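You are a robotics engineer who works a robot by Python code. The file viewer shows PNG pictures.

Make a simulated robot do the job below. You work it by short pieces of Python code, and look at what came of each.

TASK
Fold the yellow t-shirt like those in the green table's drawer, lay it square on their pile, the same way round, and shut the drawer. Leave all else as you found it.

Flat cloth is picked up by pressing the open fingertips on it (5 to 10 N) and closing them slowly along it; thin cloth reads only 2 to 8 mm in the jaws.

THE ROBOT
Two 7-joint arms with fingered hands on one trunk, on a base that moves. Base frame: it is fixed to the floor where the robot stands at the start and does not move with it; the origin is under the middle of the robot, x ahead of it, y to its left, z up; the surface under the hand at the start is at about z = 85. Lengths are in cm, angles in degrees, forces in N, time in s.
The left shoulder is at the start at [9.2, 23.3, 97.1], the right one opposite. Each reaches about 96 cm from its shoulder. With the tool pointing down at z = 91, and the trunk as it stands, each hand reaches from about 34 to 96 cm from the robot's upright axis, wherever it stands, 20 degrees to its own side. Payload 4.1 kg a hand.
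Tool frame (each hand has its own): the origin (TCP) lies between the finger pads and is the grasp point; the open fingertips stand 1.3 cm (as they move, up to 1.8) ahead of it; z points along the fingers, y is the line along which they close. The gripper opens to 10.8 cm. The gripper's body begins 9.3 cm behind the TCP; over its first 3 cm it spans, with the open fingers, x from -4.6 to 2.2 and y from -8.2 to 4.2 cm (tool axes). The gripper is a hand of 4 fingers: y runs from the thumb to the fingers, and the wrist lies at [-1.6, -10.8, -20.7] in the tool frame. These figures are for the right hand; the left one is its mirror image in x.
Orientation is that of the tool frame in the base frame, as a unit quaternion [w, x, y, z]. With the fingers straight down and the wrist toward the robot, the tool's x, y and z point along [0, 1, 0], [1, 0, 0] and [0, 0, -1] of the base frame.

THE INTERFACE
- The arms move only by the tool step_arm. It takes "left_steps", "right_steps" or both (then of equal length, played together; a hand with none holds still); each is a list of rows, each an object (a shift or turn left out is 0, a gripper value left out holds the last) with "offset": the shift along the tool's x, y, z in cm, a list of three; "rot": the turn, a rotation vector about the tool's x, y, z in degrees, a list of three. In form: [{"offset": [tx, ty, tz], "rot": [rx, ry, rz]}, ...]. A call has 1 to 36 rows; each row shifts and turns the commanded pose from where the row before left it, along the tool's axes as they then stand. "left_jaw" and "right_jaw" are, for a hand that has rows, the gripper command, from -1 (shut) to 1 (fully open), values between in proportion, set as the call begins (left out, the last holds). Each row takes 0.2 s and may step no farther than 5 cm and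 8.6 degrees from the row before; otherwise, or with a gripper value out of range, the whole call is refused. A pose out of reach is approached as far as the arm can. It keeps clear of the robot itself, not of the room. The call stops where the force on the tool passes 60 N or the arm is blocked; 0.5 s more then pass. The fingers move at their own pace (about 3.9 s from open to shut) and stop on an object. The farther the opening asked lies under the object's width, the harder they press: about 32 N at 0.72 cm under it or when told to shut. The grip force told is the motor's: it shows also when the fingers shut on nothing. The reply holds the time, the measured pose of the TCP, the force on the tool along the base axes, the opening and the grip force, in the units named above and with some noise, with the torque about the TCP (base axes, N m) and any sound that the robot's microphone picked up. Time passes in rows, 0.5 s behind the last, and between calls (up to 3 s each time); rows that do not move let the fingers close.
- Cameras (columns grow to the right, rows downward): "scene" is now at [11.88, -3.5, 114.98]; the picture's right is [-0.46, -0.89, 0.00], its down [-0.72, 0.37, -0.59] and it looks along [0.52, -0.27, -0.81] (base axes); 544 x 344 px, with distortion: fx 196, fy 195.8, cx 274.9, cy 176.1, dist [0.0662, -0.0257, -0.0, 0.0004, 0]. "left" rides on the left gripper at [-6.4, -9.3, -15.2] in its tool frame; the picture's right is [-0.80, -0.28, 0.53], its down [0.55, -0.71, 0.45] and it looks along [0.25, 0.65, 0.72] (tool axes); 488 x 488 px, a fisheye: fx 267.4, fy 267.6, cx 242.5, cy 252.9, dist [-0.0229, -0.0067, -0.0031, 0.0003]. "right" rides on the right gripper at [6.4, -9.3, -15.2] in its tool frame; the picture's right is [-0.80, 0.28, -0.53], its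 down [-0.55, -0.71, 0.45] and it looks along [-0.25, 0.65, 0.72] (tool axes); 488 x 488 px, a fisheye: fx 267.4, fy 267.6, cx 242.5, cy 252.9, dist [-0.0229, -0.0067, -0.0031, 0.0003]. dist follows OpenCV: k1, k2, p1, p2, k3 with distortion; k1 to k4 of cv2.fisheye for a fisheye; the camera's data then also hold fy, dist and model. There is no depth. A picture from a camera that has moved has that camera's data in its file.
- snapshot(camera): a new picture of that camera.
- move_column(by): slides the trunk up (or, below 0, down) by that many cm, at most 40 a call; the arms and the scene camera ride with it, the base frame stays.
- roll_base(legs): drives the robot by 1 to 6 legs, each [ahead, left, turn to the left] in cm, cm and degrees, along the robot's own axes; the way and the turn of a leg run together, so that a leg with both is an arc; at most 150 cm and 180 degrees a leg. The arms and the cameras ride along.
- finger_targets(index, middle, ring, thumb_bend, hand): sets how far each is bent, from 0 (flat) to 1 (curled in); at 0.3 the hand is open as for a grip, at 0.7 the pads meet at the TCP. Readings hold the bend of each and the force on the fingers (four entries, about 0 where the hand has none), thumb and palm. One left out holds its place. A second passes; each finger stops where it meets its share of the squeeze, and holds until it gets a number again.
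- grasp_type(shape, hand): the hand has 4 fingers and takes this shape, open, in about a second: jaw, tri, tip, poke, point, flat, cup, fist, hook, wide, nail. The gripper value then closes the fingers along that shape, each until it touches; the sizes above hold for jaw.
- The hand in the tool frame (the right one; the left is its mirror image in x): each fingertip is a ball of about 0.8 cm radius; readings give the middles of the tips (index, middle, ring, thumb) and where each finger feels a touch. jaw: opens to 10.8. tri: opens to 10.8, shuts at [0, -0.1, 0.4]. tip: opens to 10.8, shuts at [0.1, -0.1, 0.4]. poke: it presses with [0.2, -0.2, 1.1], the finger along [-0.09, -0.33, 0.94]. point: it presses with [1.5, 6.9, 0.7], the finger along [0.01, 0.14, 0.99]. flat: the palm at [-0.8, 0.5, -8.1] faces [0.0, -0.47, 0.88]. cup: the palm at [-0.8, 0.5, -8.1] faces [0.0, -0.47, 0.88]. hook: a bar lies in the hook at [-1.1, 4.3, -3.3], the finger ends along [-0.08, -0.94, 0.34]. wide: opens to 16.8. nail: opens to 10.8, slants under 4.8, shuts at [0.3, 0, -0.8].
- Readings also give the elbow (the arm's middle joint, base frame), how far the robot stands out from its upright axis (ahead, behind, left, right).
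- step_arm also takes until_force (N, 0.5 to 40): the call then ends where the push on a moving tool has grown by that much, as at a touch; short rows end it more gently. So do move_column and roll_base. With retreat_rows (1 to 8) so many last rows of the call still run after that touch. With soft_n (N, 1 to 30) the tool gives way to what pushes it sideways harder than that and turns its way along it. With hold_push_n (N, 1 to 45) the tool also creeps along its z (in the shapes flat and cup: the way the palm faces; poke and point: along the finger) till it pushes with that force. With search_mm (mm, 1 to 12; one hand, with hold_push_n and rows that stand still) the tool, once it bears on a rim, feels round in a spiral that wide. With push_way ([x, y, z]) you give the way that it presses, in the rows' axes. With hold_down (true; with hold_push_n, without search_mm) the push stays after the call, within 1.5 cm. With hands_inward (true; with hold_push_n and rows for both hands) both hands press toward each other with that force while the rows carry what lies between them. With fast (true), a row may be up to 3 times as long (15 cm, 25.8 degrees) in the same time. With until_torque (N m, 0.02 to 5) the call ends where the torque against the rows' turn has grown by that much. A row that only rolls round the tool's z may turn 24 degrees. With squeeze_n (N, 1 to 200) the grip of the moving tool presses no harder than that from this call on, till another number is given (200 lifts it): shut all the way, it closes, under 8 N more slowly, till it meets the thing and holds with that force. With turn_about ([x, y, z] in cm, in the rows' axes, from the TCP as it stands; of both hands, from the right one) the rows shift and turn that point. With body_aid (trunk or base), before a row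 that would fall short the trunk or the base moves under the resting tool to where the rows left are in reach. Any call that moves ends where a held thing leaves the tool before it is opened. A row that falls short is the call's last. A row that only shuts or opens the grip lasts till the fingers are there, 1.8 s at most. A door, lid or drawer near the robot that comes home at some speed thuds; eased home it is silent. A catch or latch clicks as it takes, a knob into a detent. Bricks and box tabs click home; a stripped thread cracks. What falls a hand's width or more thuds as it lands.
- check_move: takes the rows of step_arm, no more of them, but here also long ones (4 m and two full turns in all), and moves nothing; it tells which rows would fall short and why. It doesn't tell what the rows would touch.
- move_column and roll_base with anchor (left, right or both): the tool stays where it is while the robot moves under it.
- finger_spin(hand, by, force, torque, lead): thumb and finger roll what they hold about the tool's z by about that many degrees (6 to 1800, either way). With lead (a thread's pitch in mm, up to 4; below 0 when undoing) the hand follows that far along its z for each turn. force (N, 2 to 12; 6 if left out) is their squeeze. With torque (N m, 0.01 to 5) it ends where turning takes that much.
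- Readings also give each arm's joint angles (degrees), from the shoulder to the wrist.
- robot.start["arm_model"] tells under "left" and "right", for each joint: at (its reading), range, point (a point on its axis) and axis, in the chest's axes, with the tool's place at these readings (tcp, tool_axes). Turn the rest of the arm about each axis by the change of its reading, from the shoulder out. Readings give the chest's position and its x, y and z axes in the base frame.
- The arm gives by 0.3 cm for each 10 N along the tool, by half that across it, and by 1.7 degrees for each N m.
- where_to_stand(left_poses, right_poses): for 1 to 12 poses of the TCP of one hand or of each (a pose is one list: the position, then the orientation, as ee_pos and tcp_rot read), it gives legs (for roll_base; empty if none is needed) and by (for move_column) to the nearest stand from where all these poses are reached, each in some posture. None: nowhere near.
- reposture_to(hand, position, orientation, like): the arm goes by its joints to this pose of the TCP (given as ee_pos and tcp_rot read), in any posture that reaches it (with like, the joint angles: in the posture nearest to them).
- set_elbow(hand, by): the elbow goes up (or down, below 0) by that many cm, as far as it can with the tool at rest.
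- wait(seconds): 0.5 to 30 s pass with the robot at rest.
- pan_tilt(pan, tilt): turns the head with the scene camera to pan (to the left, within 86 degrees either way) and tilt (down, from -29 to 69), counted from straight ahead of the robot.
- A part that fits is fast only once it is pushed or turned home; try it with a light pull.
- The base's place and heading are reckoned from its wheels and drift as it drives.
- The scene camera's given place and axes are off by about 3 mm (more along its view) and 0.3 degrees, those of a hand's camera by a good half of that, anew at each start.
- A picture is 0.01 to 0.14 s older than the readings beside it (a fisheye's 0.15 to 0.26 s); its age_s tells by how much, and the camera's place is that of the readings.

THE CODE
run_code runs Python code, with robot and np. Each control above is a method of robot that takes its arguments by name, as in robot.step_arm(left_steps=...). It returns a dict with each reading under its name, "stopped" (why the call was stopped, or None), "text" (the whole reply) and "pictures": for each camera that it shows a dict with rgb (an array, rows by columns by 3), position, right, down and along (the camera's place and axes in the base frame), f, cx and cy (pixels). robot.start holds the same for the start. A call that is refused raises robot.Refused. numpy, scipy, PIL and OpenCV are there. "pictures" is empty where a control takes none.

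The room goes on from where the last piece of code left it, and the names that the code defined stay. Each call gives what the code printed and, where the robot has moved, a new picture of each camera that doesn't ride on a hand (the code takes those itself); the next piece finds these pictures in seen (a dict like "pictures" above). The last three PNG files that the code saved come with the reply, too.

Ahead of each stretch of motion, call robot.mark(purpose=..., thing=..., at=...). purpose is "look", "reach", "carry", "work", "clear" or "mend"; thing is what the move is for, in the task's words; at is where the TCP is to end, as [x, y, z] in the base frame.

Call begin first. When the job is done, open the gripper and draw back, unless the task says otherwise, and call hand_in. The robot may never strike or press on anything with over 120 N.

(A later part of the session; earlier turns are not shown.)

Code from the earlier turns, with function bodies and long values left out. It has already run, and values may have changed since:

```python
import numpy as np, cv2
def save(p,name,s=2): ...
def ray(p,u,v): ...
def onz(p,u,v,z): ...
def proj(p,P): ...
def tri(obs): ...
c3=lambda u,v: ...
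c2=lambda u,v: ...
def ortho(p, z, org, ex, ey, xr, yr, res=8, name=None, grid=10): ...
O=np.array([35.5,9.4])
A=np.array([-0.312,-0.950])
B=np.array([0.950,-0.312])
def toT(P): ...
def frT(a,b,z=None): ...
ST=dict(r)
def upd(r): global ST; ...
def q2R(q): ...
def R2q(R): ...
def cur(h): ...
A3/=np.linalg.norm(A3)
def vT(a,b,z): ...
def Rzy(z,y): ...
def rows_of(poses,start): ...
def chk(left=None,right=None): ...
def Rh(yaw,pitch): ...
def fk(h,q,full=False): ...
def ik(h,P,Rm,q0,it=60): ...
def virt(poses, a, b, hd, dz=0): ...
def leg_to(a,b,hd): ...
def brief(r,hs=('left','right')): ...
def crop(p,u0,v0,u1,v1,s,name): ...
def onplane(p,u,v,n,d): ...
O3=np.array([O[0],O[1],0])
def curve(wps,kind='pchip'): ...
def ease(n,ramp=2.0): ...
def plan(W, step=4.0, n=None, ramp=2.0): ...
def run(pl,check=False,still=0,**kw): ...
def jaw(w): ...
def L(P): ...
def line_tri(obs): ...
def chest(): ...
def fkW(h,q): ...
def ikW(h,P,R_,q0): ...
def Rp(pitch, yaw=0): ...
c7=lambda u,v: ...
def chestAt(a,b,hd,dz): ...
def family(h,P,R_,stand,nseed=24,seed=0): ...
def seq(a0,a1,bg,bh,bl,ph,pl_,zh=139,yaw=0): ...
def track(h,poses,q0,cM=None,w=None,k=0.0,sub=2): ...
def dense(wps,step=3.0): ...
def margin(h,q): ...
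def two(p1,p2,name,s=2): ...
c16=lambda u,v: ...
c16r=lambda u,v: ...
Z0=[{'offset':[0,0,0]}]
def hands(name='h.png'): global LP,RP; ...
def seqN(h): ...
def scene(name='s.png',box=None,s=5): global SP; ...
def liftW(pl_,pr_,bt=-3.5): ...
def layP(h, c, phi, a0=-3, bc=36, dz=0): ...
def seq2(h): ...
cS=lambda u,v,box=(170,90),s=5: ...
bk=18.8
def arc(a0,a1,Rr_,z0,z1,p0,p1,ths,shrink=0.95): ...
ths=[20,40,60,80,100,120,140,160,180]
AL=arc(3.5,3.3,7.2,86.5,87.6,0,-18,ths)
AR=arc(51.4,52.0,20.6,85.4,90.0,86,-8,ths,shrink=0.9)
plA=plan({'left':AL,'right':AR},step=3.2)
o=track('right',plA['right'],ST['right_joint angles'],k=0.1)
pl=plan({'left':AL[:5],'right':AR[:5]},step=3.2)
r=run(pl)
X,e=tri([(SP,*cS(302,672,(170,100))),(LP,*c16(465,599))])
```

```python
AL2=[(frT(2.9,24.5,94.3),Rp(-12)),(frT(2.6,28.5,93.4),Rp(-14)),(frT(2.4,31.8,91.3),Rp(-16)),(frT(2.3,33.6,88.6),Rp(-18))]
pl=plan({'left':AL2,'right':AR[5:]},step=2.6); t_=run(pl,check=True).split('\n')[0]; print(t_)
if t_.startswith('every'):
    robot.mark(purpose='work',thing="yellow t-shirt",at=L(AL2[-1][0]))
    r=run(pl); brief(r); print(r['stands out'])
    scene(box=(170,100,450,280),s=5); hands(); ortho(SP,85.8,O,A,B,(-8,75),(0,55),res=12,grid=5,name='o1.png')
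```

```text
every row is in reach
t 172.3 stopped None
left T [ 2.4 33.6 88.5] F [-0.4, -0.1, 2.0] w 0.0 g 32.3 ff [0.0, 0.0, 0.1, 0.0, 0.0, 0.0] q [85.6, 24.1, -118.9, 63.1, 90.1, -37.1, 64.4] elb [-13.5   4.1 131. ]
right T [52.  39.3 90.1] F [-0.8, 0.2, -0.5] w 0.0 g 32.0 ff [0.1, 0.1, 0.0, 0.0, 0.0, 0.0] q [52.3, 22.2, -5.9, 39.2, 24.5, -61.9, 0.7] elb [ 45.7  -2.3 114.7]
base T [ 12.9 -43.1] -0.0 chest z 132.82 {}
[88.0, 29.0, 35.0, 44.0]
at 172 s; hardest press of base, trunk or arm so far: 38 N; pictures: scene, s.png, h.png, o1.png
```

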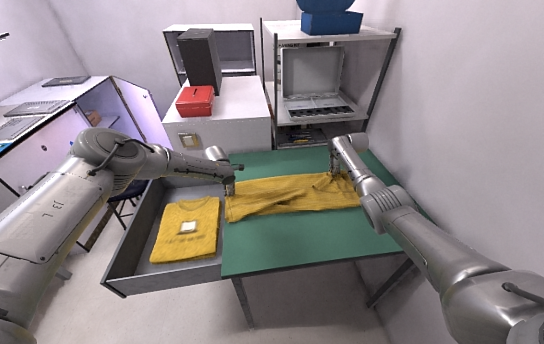

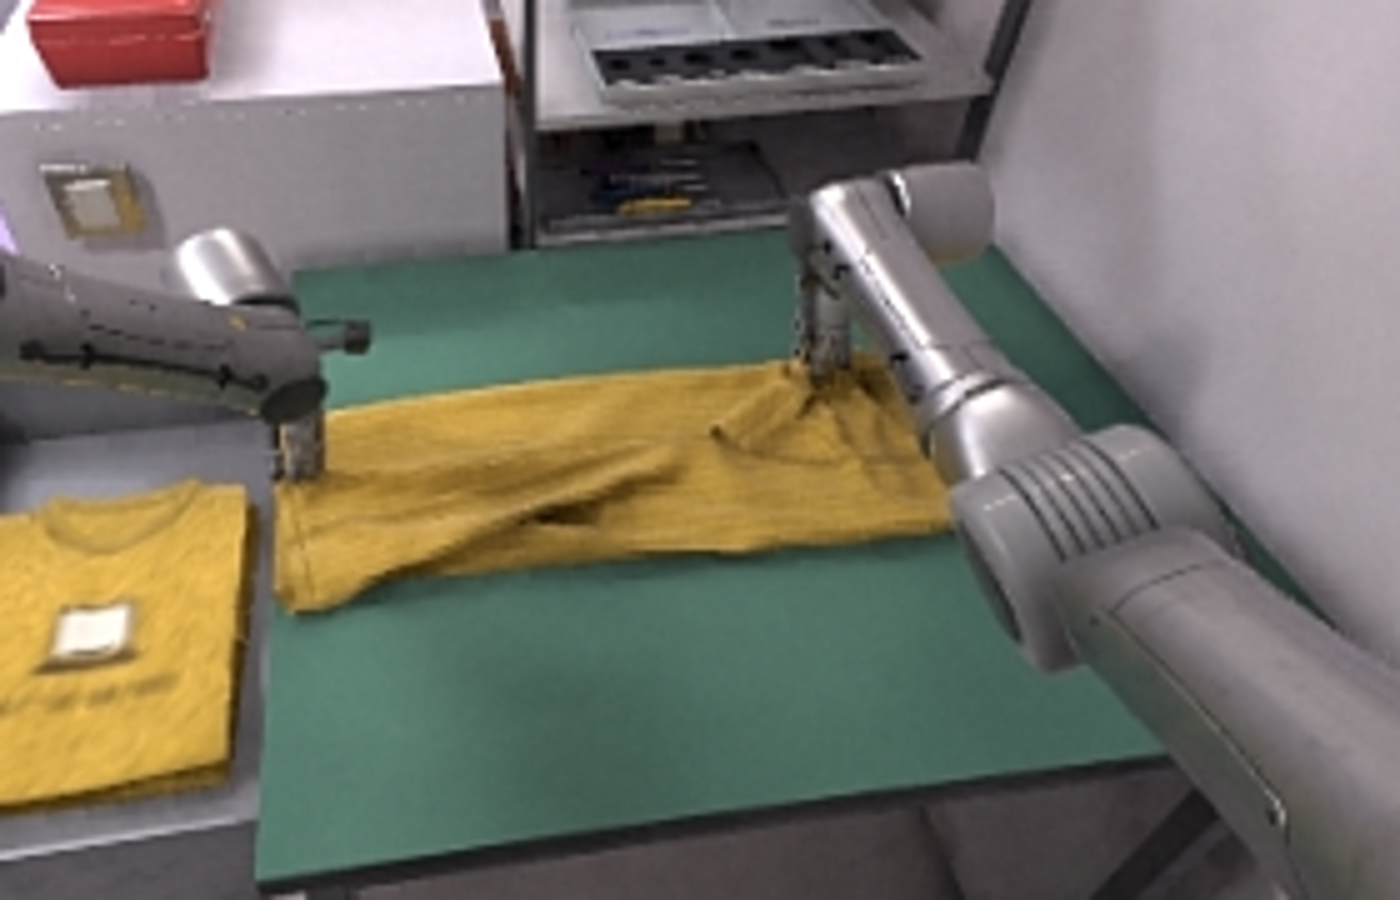

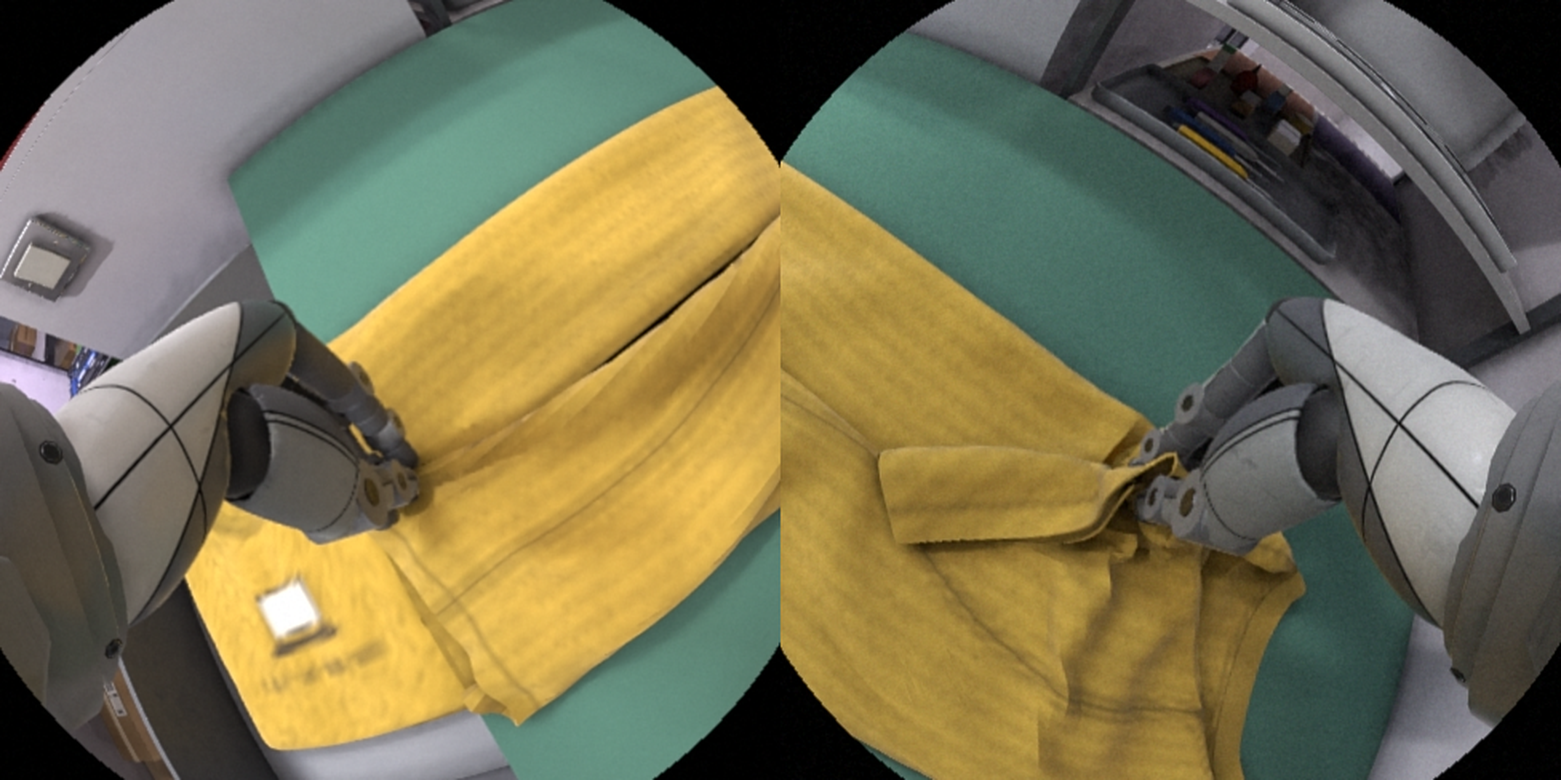

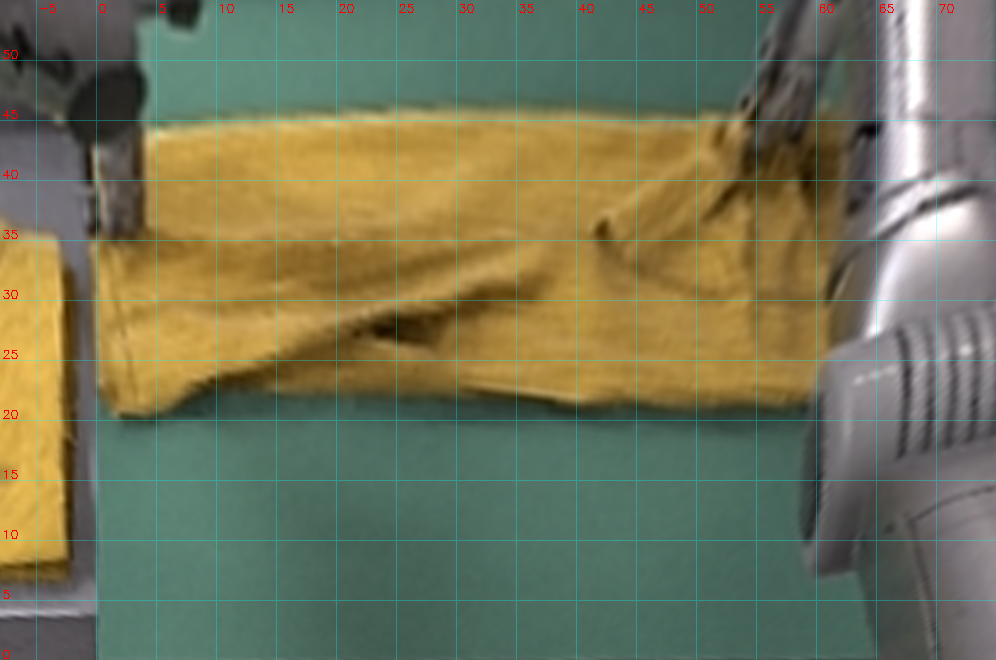

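```python
W={'left':[(frT(2.2,28.5,92.5),Rp(-14)),(frT(2.0,22.5,94.3),Rp(-8))],'right':[(frT(51.9,29.5,101.5),Rp(10)),(frT(51.8,17.5,105),Rp(28))]}
pl=plan(W,step=3); t_=run(pl,check=True).split('\n')[0]; print(t_)
robot.mark(purpose='mend',thing="yellow t-shirt",at=L(frT(2.0,29.6,88.3)))
if t_.startswith('every'):
    r=run(pl); brief(r)
    scene(box=(170,100,450,280),s=5); ortho(SP,85.8,O,A,B,(-8,75),(0,55),res=12,grid=5,name='o1.png')
```

```text
every row is in reach
t 176.1 stopped None
left T [ 2.  22.5 94.3] F [2.2, -0.4, 1.2] w 0.0 g 32.5 ff [0.1, 0.0, 0.0, 0.0, 0.0, 0.0] q [90.9, 41.5, -121.5, 104.5, 44.3, -45.4, 110.2] elb [-23.3   2.  138.1]
right T [ 51.9  17.6 104.9] F [-1.3, 0.3, 2.2] w 0.0 g 32.3 ff [0.0, 0.1, 0.0, 0.0, 0.0, 0.0] q [6.5, 17.8, 8.9, 126.2, 16.3, -68.2, 5.4] elb [ 48.9 -28.5  97.4]
base T [ 12.9 -43.1] -0.0 chest z 133.04 {}
at 177 s; hardest press of base, trunk or arm so far: 38 N; pictures: scene, s.png, o1.png
```

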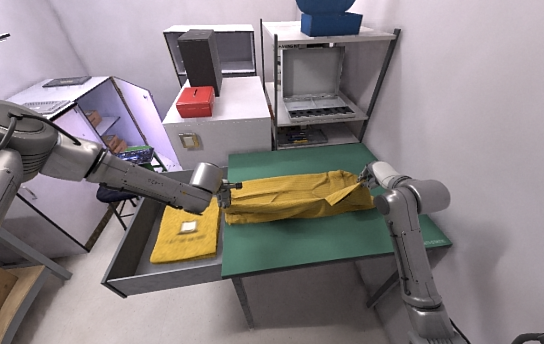

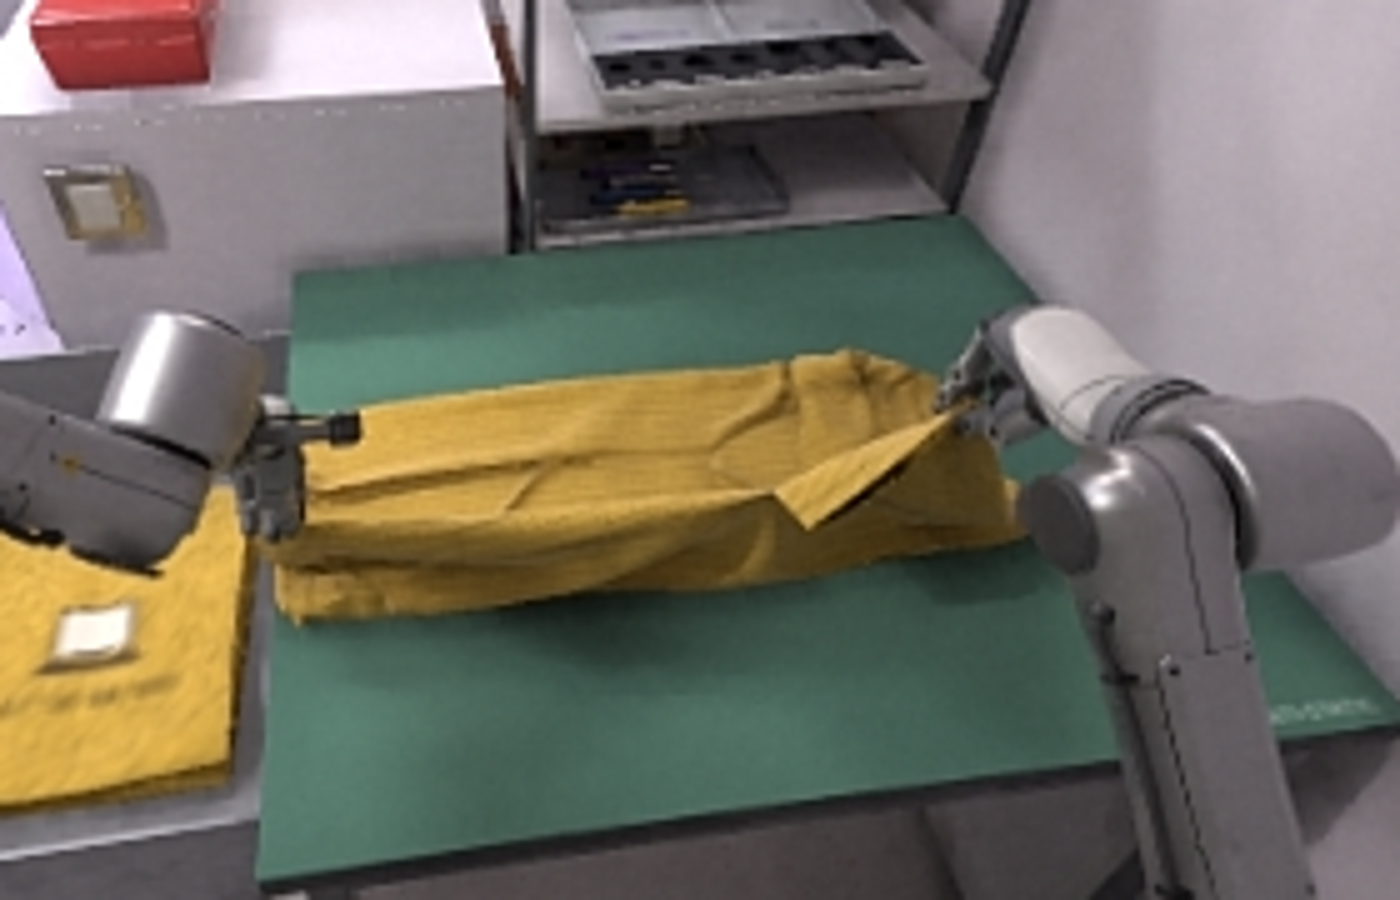

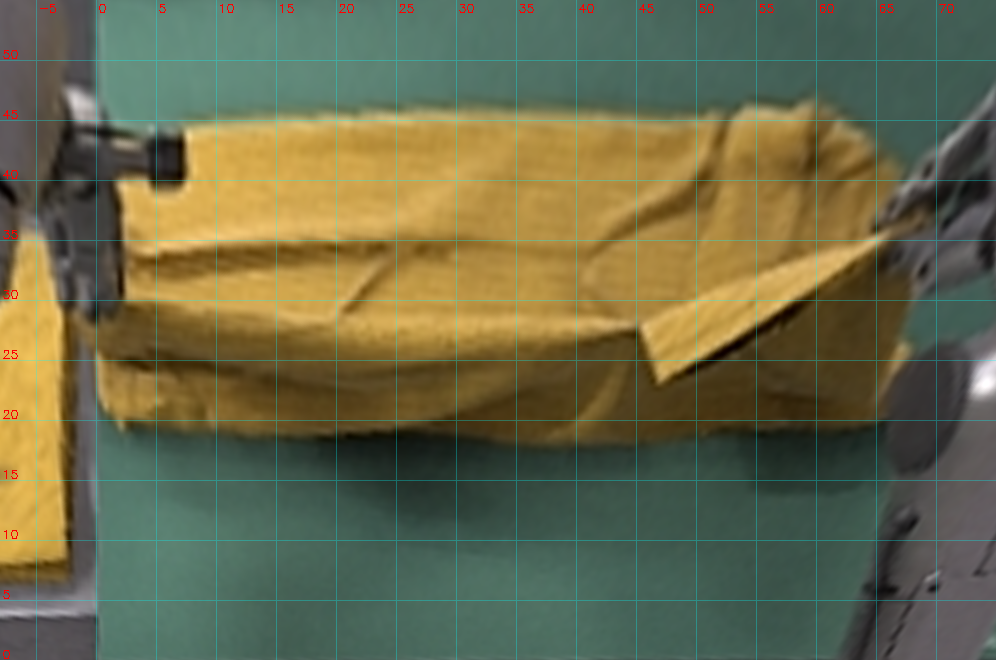

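```python
W={'left':[(frT(1.9,26,91.8),Rp(-13)),(frT(1.8,29.8,88.3),Rp(-20))],'right':[(frT(52.1,26.5,97.8),Rp(8)),(frT(52.4,34.6,89.2),Rp(-15))]}
pl=plan(W,step=2.6); t_=run(pl,check=True).split('\n')[0]; print(t_)
robot.mark(purpose='work',thing="yellow t-shirt",at=L(frT(1.8,29.8,88.3)))
if t_.startswith('every'):
    r=run(pl); brief(r)
    scene(box=(170,100,450,280),s=5); ortho(SP,85.8,O,A,B,(-8,75),(0,55),res=12,grid=5,name='o1.png'); hands()
```

```text
every row is in reach
t 179.4 stopped None
left T [ 1.8 29.9 88.4] F [1.0, 0.3, 2.9] w 0.0 g 32.1 ff [0.1, 0.0, 0.0, 0.0, 0.0, 0.0] q [87.8, 27.4, -122.7, 73.9, 83.9, -35.3, 74.4] elb [-15.2   4.1 133.4]
right T [52.3 34.6 89.3] F [-1.1, -0.2, -0.2] w 0.0 g 31.6 ff [0.1, 0.0, 0.0, 0.1, 0.0, 0.0] q [47.2, 22.9, -5.1, 48.5, 24.4, -72.8, 1.6] elb [ 47.   -4.4 112.3]
base T [ 12.9 -43.1] -0.0 chest z 133.15 {}
at 180 s; hardest press of base, trunk or arm so far: 38 N; pictures: scene, s.png, o1.png, h.png
```

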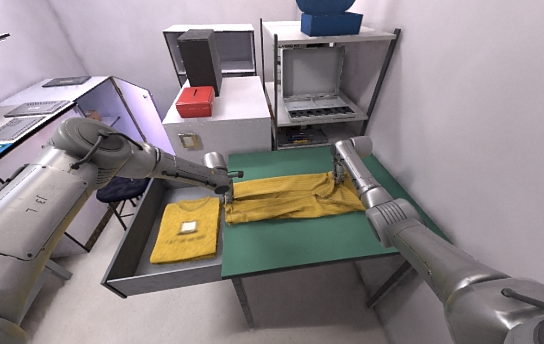

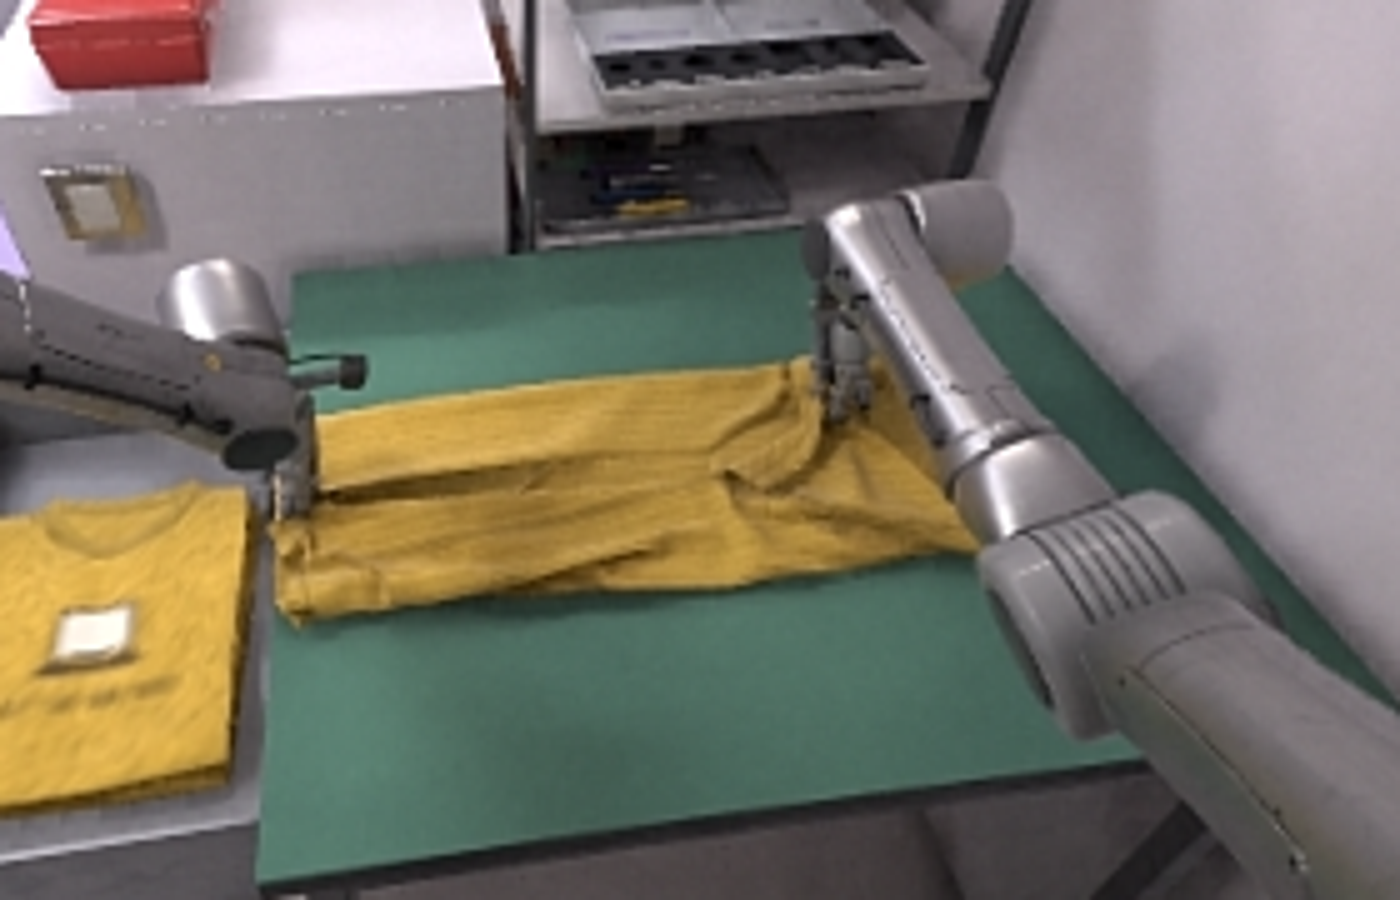

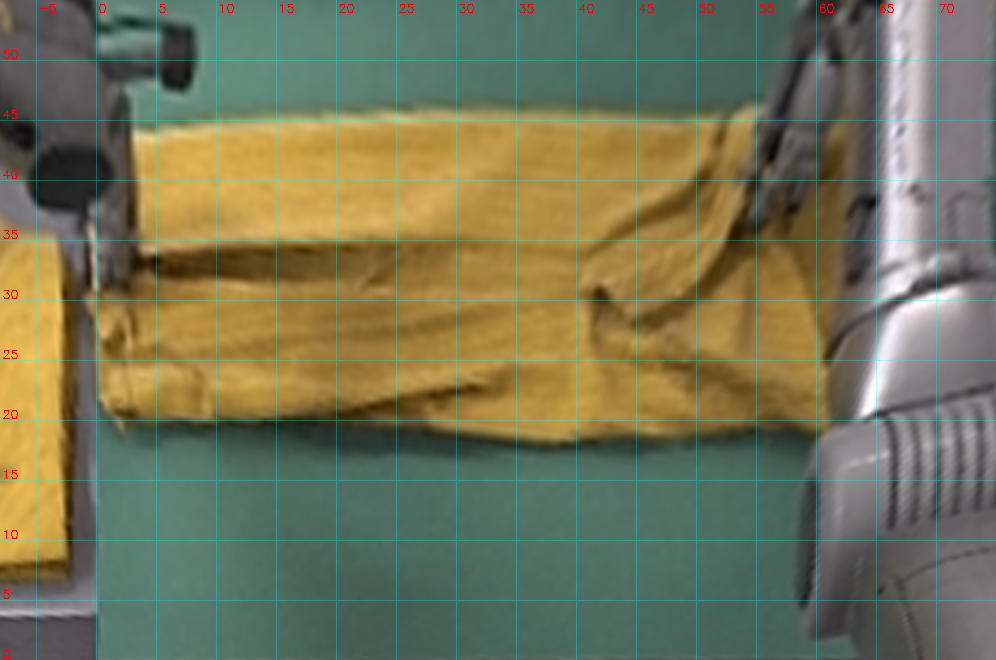

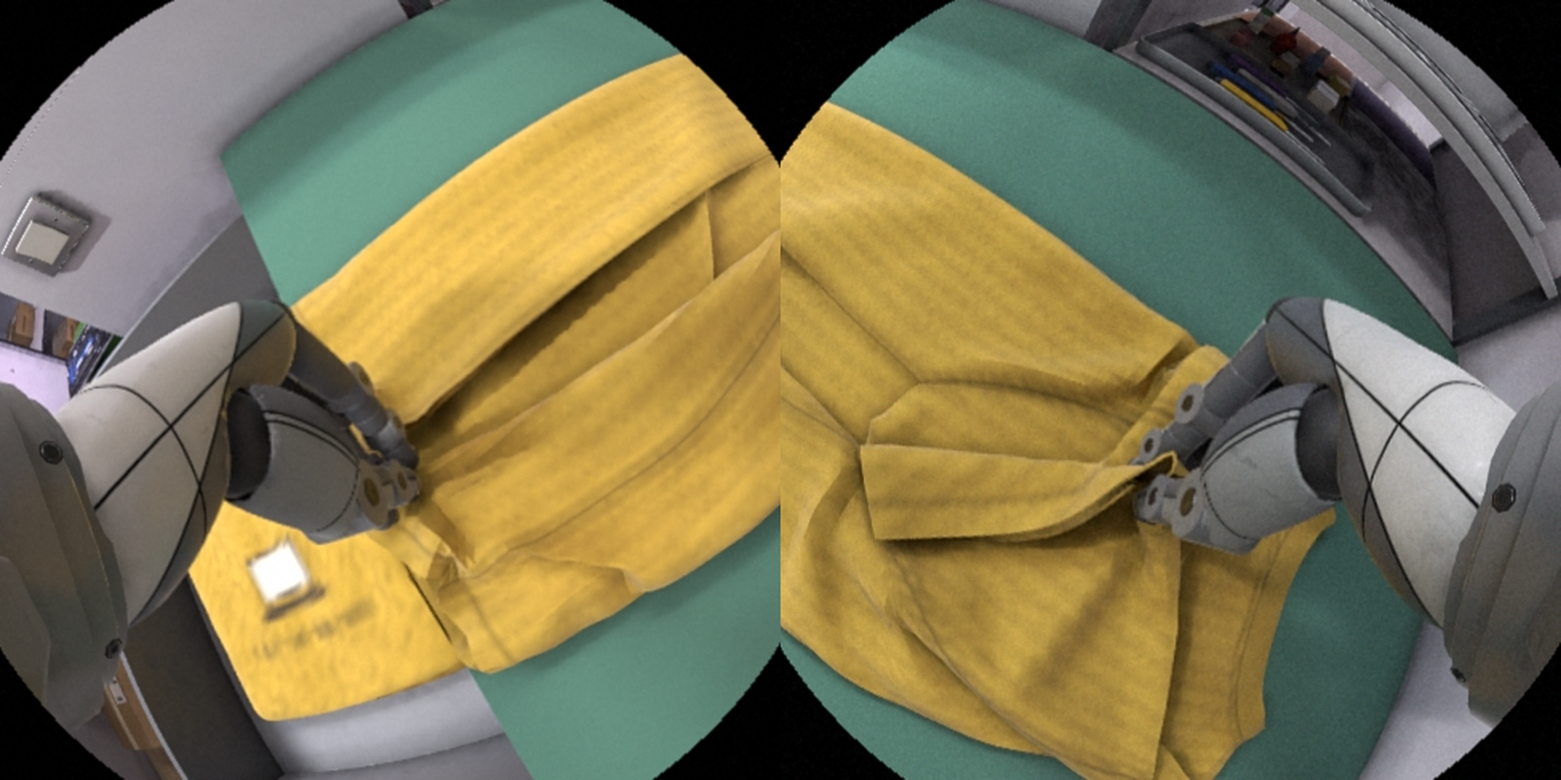

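```python
robot.mark(purpose='clear',thing="yellow t-shirt",at=L(frT(3,36,100)))
r=upd(robot.step_arm(left_steps=Z0,right_steps=Z0,left_jaw=jaw(3.0),right_jaw=jaw(3.0)))
W={'left':[(frT(1.8,32.2,90.3),Rp(-16)),(frT(2,33.5,95),Rp(-8)),(frT(3,32,102),Rp(0))],
   'right':[(frT(52.4,39,91.3),Rp(-8)),(frT(50,39,97),Rp(0)),(frT(42,28,104),Rp(0))]}
pl=plan(W,step=3.4); t_=run(pl,check=True).split('\n')[0]; print(len(pl['left']),t_)
if t_.startswith('every'):
    r=run(pl,left_jaw=jaw(4),right_jaw=jaw(4)); brief(r); print(r['stands out'])
    scene(box=(170,100,450,280),s=5); ortho(SP,85.8,O,A,B,(-8,75),(0,55),res=12,grid=5,name='o1.png'); hands()
```

```text
11 every row is in reach
t 185.2 stopped None
left T [  2.9  32.  102.1] F [2.1, -0.4, 1.0] w 3.97 g 0.0 ff [0.0, 0.0, 0.0, 0.1, 0.1, 0.1] q [98.0, 39.3, -122.3, 94.7, 48.8, -40.6, 106.4] elb [-20.5   2.3 142.2]
right T [ 41.9  28.  104. ] F [0.2, -1.4, -0.6] w 4.0 g 0.0 ff [0.0, 0.0, 0.1, 0.1, 0.0, 0.0] q [34.4, 17.0, -3.6, 99.8, 13.2, -94.4, 15.4] elb [ 45.3 -10.7 104.8]
base T [ 12.9 -43.1] -0.0 chest z 133.0 {}
[82.0, 29.0, 42.0, 39.0]
at 185 s; hardest press of base, trunk or arm so far: 38 N; pictures: scene, s.png, o1.png, h.png
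```

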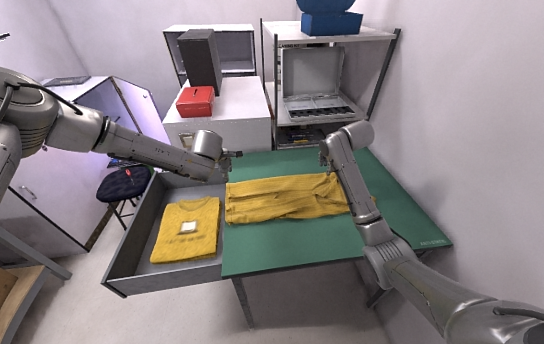

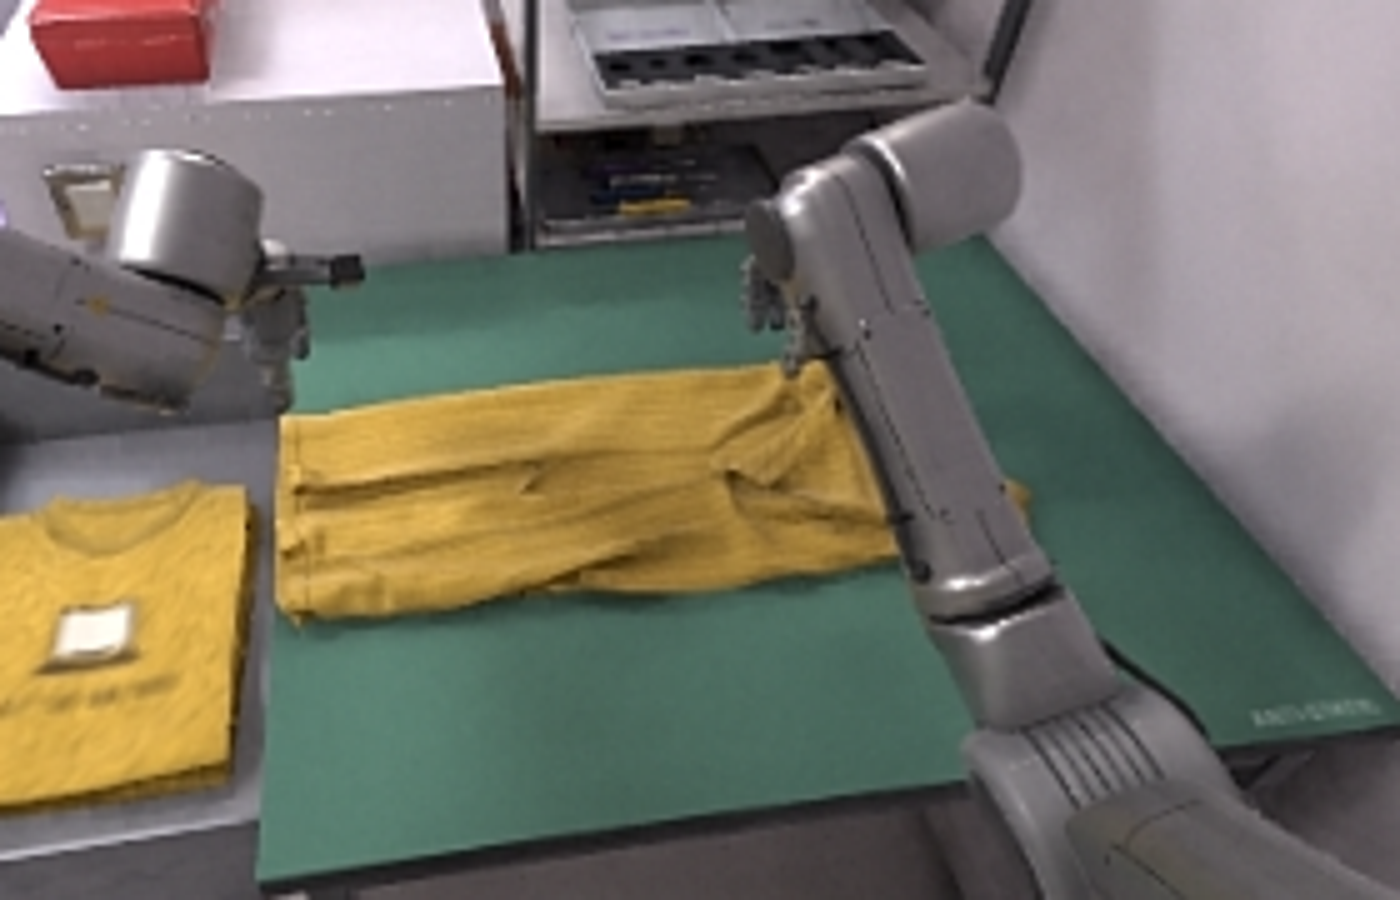

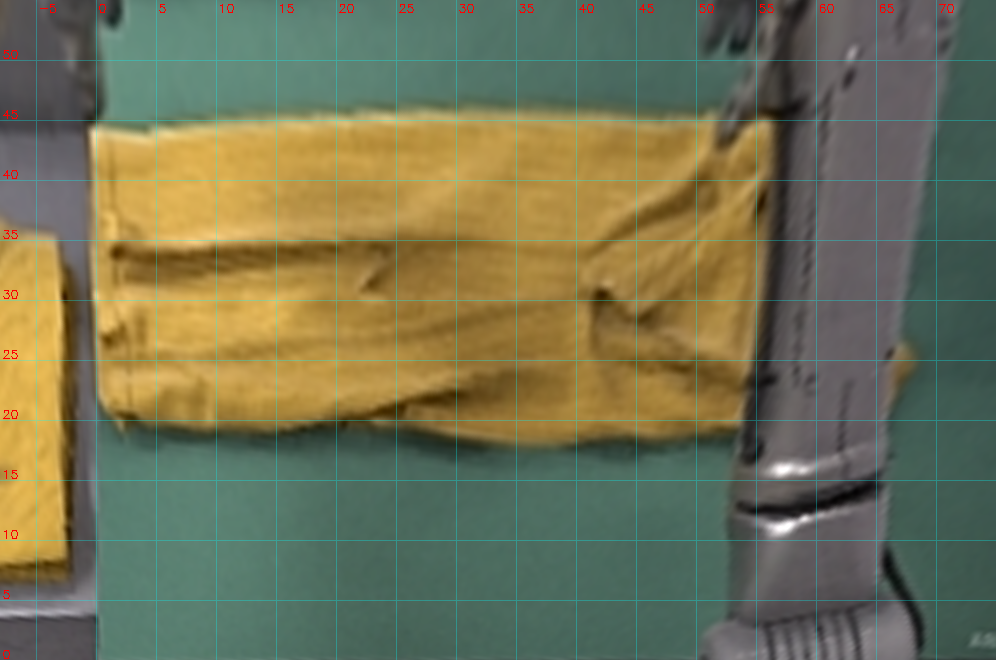

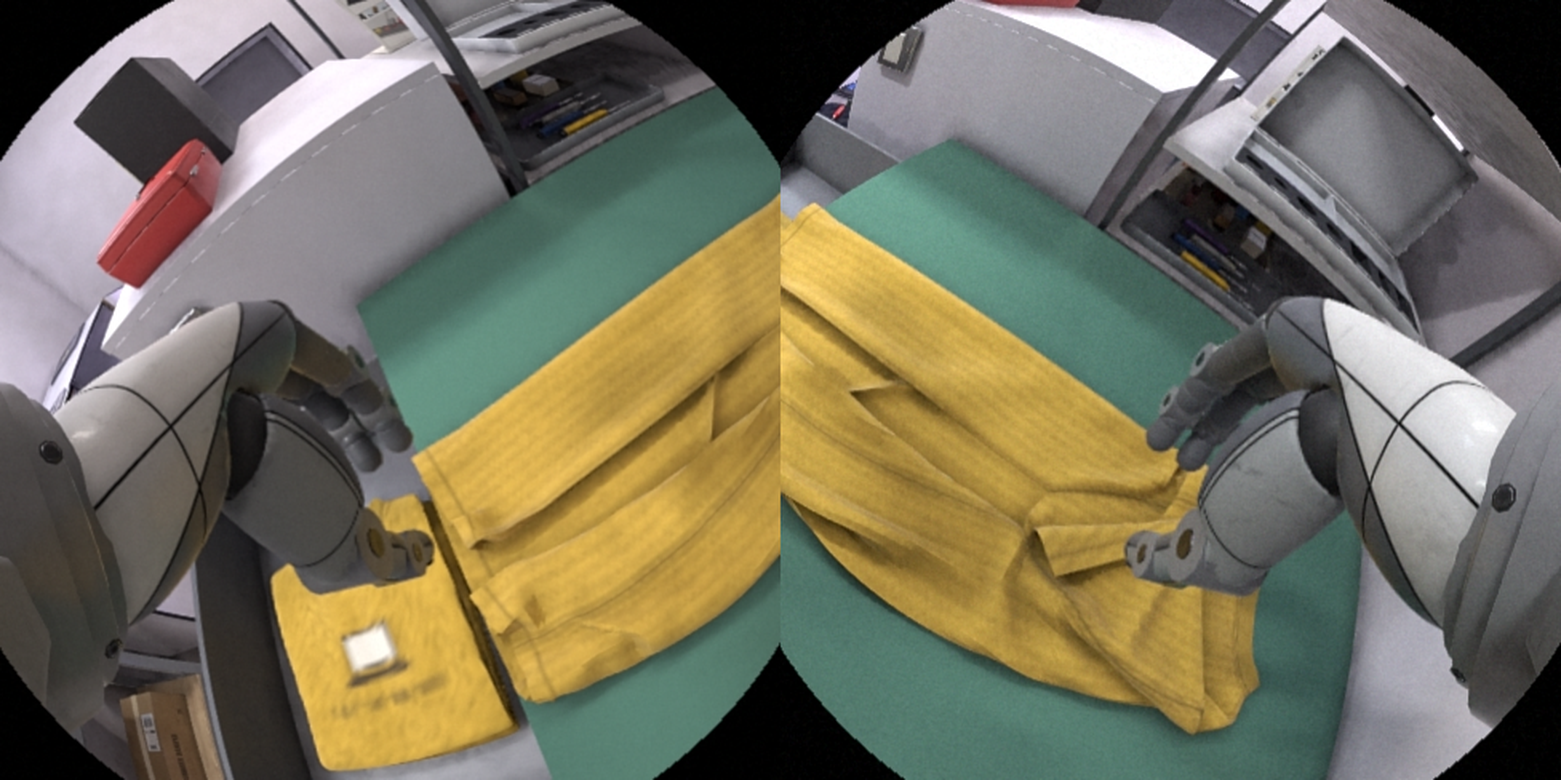

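```python
def segs(h,dz,hd=-15,b0=-27,aS=29,aE=5,aD=13):
    far=(h=='left'); bb=41.5 if far else 22.8; yw=-80 if far else -90
    S1=[(frT(6,bb,97),Rp(0,0)),(frT(5.5,bb,86.8),Rp(0,0)),(frT(1,bb,88),Rp(0,0)),(frT(8,bb,100),Rp(0,-15)),(frT(60-(aS-aD),bb,99),Rp(0,yw))]
    S2=[(frT(60,bb,86.8),Rp(0,yw)),(frT(55,bb,101),Rp(5,yw)),(frT(41,bb,113),Rp(15,yw))]
    S3=[(frT(6,bb,104),Rp(20,yw)),(frT(-1.5,bb,88.5),Rp(22,yw))]
    return [(S1,(aD,b0,hd,dz)),(S2,(aS,b0,hd,dz)),(S3,(aE,b0,hd,dz))]
for dz,hd,aS in [(-10,-15,29),(-16,-15,29),(-5,-20,29),(-10,-22,27)]:
    rows={h:sum([virt(S,*st) for S,st in segs(h,dz,hd,aS=aS,aE=aS-24)],[]) for h in ('left','right')}
    c=chk(**rows); print(dz,hd,aS,[x[:200] for x in c['text'].split('\n') if 'fingertips' not in x])
    for h in rows:
        o=track(h,dense([cur(h)]+rows[h],4),ST[h+'_joint angles'],k=0.1)
        print('   ',h,'err',round(max(y[1] for y in o),1),'q4',min(int(y[0][3]) for y in o),max(int(y[0][3]) for y in o),'margin',min(margin(h,y[0]) for y in o),'elb out max',max(toT(y[2][3])[0] for y in o)-12.9,'end',o[-1][0].round(0))
```

```text
-10 -15 29 ['right hand would fall short: row 7, 8, 9, 10 (row 7: joint 6, 7 at its end (1 is at the shoulder); short by 3.8 cm and 2.0 degrees; no clear posture reaches the last pose from here; it does with the b']
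    left err 0.0 q4 62 122 margin (21, 4) elb out max -21.8 end [ 37.  62. -43.  99. 109. -39. -47.]
    right err 26.7 q4 45 117 margin (1, 2) elb out max 32.800000000000004 end [  34.  -22.  -31.   46.  -67. -114.  108.]
-16 -15 29 ["right hand would fall short: row 9, 10 (row 9: the arm would meet the robot's body; short by 7.1 cm and 3.0 degrees; no clear posture reaches the last pose from here; it does with the base 0.0 cm ahea"]
    left err 0.0 q4 66 124 margin (19, 4) elb out max -22.9 end [ 39.  65. -40. 104. 108. -41. -40.]
    right err 6.4 q4 59 128 margin (1, 2) elb out max 38.7 end [ 116.  -22. -110.   60.  116. -110.  170.]
-5 -20 29 ['right hand would fall short: row 8, 9, 10 (row 8: joint 6, 7 at its end (1 is at the shoulder); short by 17.2 cm and 10.0 degrees; no clear posture reaches the last pose from here; it does with the ba']
    left err 0.0 q4 65 123 margin (20, 4) elb out max -26.6 end [ 30.  65. -42.  97. 114. -34. -56.]
    right err 28.5 q4 36 116 margin (1, 2) elb out max 32.800000000000004 end [  34.  -22.  -41.   37.  -53. -114.  119.]
-10 -22 27 ["right hand would fall short: row 9, 10 (row 9: the arm would meet the robot's body; short by 9.0 cm and 4.0 degrees; no clear posture reaches the last pose from here; it does with the base 0.0 cm ahea"]
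    left err 0.0 q4 69 127 margin (16, 4) elb out max -27.9 end [ 31.  71. -43. 104. 112. -31. -47.]
    right err 27.7 q4 44 117 margin (1, 2) elb out max 32.800000000000004 end [  32.  -22.  -40.   45.  -63. -114.  108.]
at 185 s; hardest press of base, trunk or arm so far: 38 N; pictures: scene
```

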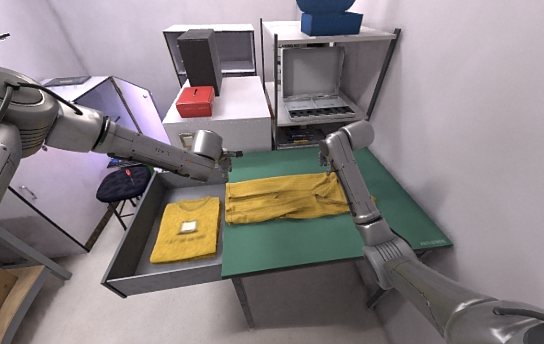

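```python
def segs2(h,dz,hd=0,b0=-27,aS=27,aE=4,aD=13,ywr=80):
    far=(h=='right'); bb=41.5 if far else 22.8; yw=ywr if far else -90; sg=-1 if far else 1; yd=20 if far else -15
    S1=[(frT(6+(8 if far else 0),bb,99),Rp(0,yd)),(frT(5.5,bb,86.8),Rp(0,yd)),(frT(1,bb,88),Rp(0,yd)),(frT(8,bb,100),Rp(0,yd*1.5)),(frT(60-(aS-aD),bb,99),Rp(0,yw))]
    S2=[(frT(60,bb,86.8),Rp(0,yw)),(frT(55,bb,101),Rp(5*sg,yw)),(frT(41,bb,113),Rp(10*sg,yw))]
    S3=[(frT(6,bb,104),Rp(18*sg,yw)),(frT(-1.5,bb,88.5),Rp(25*sg,yw))]
    return [(S1,(aD,b0,hd,dz)),(S2,(aS,b0,hd,dz)),(S3,(aE,b0,hd,dz))]
for dz,hd,aS,aE in [(-6,0,27,4),(-12,0,27,4),(-6,5,29,5),(0,0,29,5)]:
    rows={h:sum([virt(S,*st) for S,st in segs2(h,dz,hd,aS=aS,aE=aE)],[]) for h in ('left','right')}
    c=chk(**rows); print(dz,hd,aS,[x[:200] for x in c['text'].split('\n') if 'fingertips' not in x])
    for h in rows:
        o=track(h,dense([cur(h)]+rows[h],4),ST[h+'_joint angles'],k=0.1)
        print('   ',h,'err',round(max(y[1] for y in o),1),'q4',min(int(y[0][3]) for y in o),max(int(y[0][3]) for y in o),'margin',min(margin(h,y[0]) for y in o),'elb out max',round(max(toT(y[2][3])[0] for y in o)-12.9),'end',o[-1][0].round(0))
```

```text
-6 0 27 ['every row is in reach']
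    left err 0.0 q4 74 139 margin (4, 4) elb out max -10 end [ 44.  55. -65. 115. 106. -30. -51.]
    right err 0.0 q4 59 102 margin (19, 6) elb out max 49 end [ 73.  11. -70.  60.  76. -73. -20.]
-12 0 27 ['every row is in reach']
    left err 0.7 q4 79 143 margin (1, 4) elb out max -11 end [ 45.  58. -60. 121. 103. -33. -42.]
    right err 0.0 q4 65 104 margin (14, 6) elb out max 50 end [ 77.  15. -69.  66.  80. -76. -16.]
-6 5 29 ['every row is in reach']
    left err 0.0 q4 73 136 margin (7, 4) elb out max -8 end [ 45.  49. -62. 111. 106. -37. -52.]
    right err 0.0 q4 67 106 margin (18, 6) elb out max 52 end [ 69.  18. -68.  67.  74. -74. -15.]
0 0 29 ['every row is in reach']
    left err 0.0 q4 72 134 margin (9, 4) elb out max -11 end [ 40.  52. -65. 108. 111. -31. -62.]
    right err 0.0 q4 48 100 margin (19, 2) elb out max 48 end [ 69.   4. -70.  48.  73. -69. -26.]
at 185 s; hardest press of base, trunk or arm so far: 38 N; pictures: scene
```

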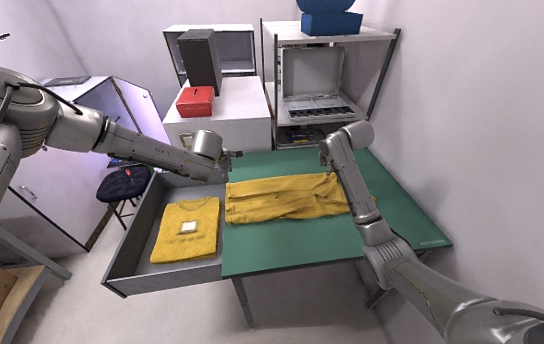

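```python
robot.mark(purpose='reach',thing="yellow t-shirt's hem",at=L(frT(5.5,22.5,86.8)))
r=upd(robot.roll_base(legs=[leg_to(13,-27,0)])); brief(r)
W={'left':[(frT(4,33,98),Rp(0,-6)),(frT(5.6,22.5,91),Rp(0,-12))],'right':[(frT(22,43,100),Rp(0,10)),(frT(5.8,41.5,91),Rp(0,18))]}
pl=plan(W,step=4.2); t_=run(pl,check=True).split('\n')[0]; print(len(pl['left']),t_)
for h in W:
    o=track(h,pl[h],ST[h+'_joint angles'],k=0.1); print('  ',h,o[-1][0].round(0),toT(o[-1][2][3]),toT(o[-1][2][5]))
r=upd(robot.pan_tilt(pan=-12,tilt=55))
scene(box=(130,90,410,270),s=5); ortho(SP,85.8,O,A,B,(-8,75),(0,55),res=12,grid=5,name='o1.png')
```

```text
t 187.5 stopped None
left T [  3.1  48.1 102.1] F [-1.6, -0.7, 1.0] w 3.97 g 0.0 ff [0.0, 0.0, 0.1, 0.0, 0.0, 0.1] q [98.1, 39.4, -122.2, 94.9, 48.8, -40.7, 106.5] elb [-20.5  18.5 142.2]
right T [ 42.1  44.  104.1] F [-0.6, -1.0, -1.9] w 4.0 g 0.1 ff [0.0, 0.1, 0.1, 0.0, 0.0, 0.1] q [34.3, 17.1, -3.6, 99.9, 13.3, -94.7, 15.4] elb [ 45.5   5.4 104.8]
base T [ 12.7 -27. ] 0.1 chest z 133.0 {}
12 every row is in reach
   left [  59.   46. -101.  127.   11.  -75.  103.] [-30.8  12.1 121. ] [  1.8  12.2 111.7]
   right [ 40.   1. -42.  78.   7. -73.  37.] [ 32.3   6.6 104.6] [ 10.7  31.7 111.7]
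at 189 s; hardest press of base, trunk or arm so far: 38 N; pictures: scene, s.png, o1.png
```

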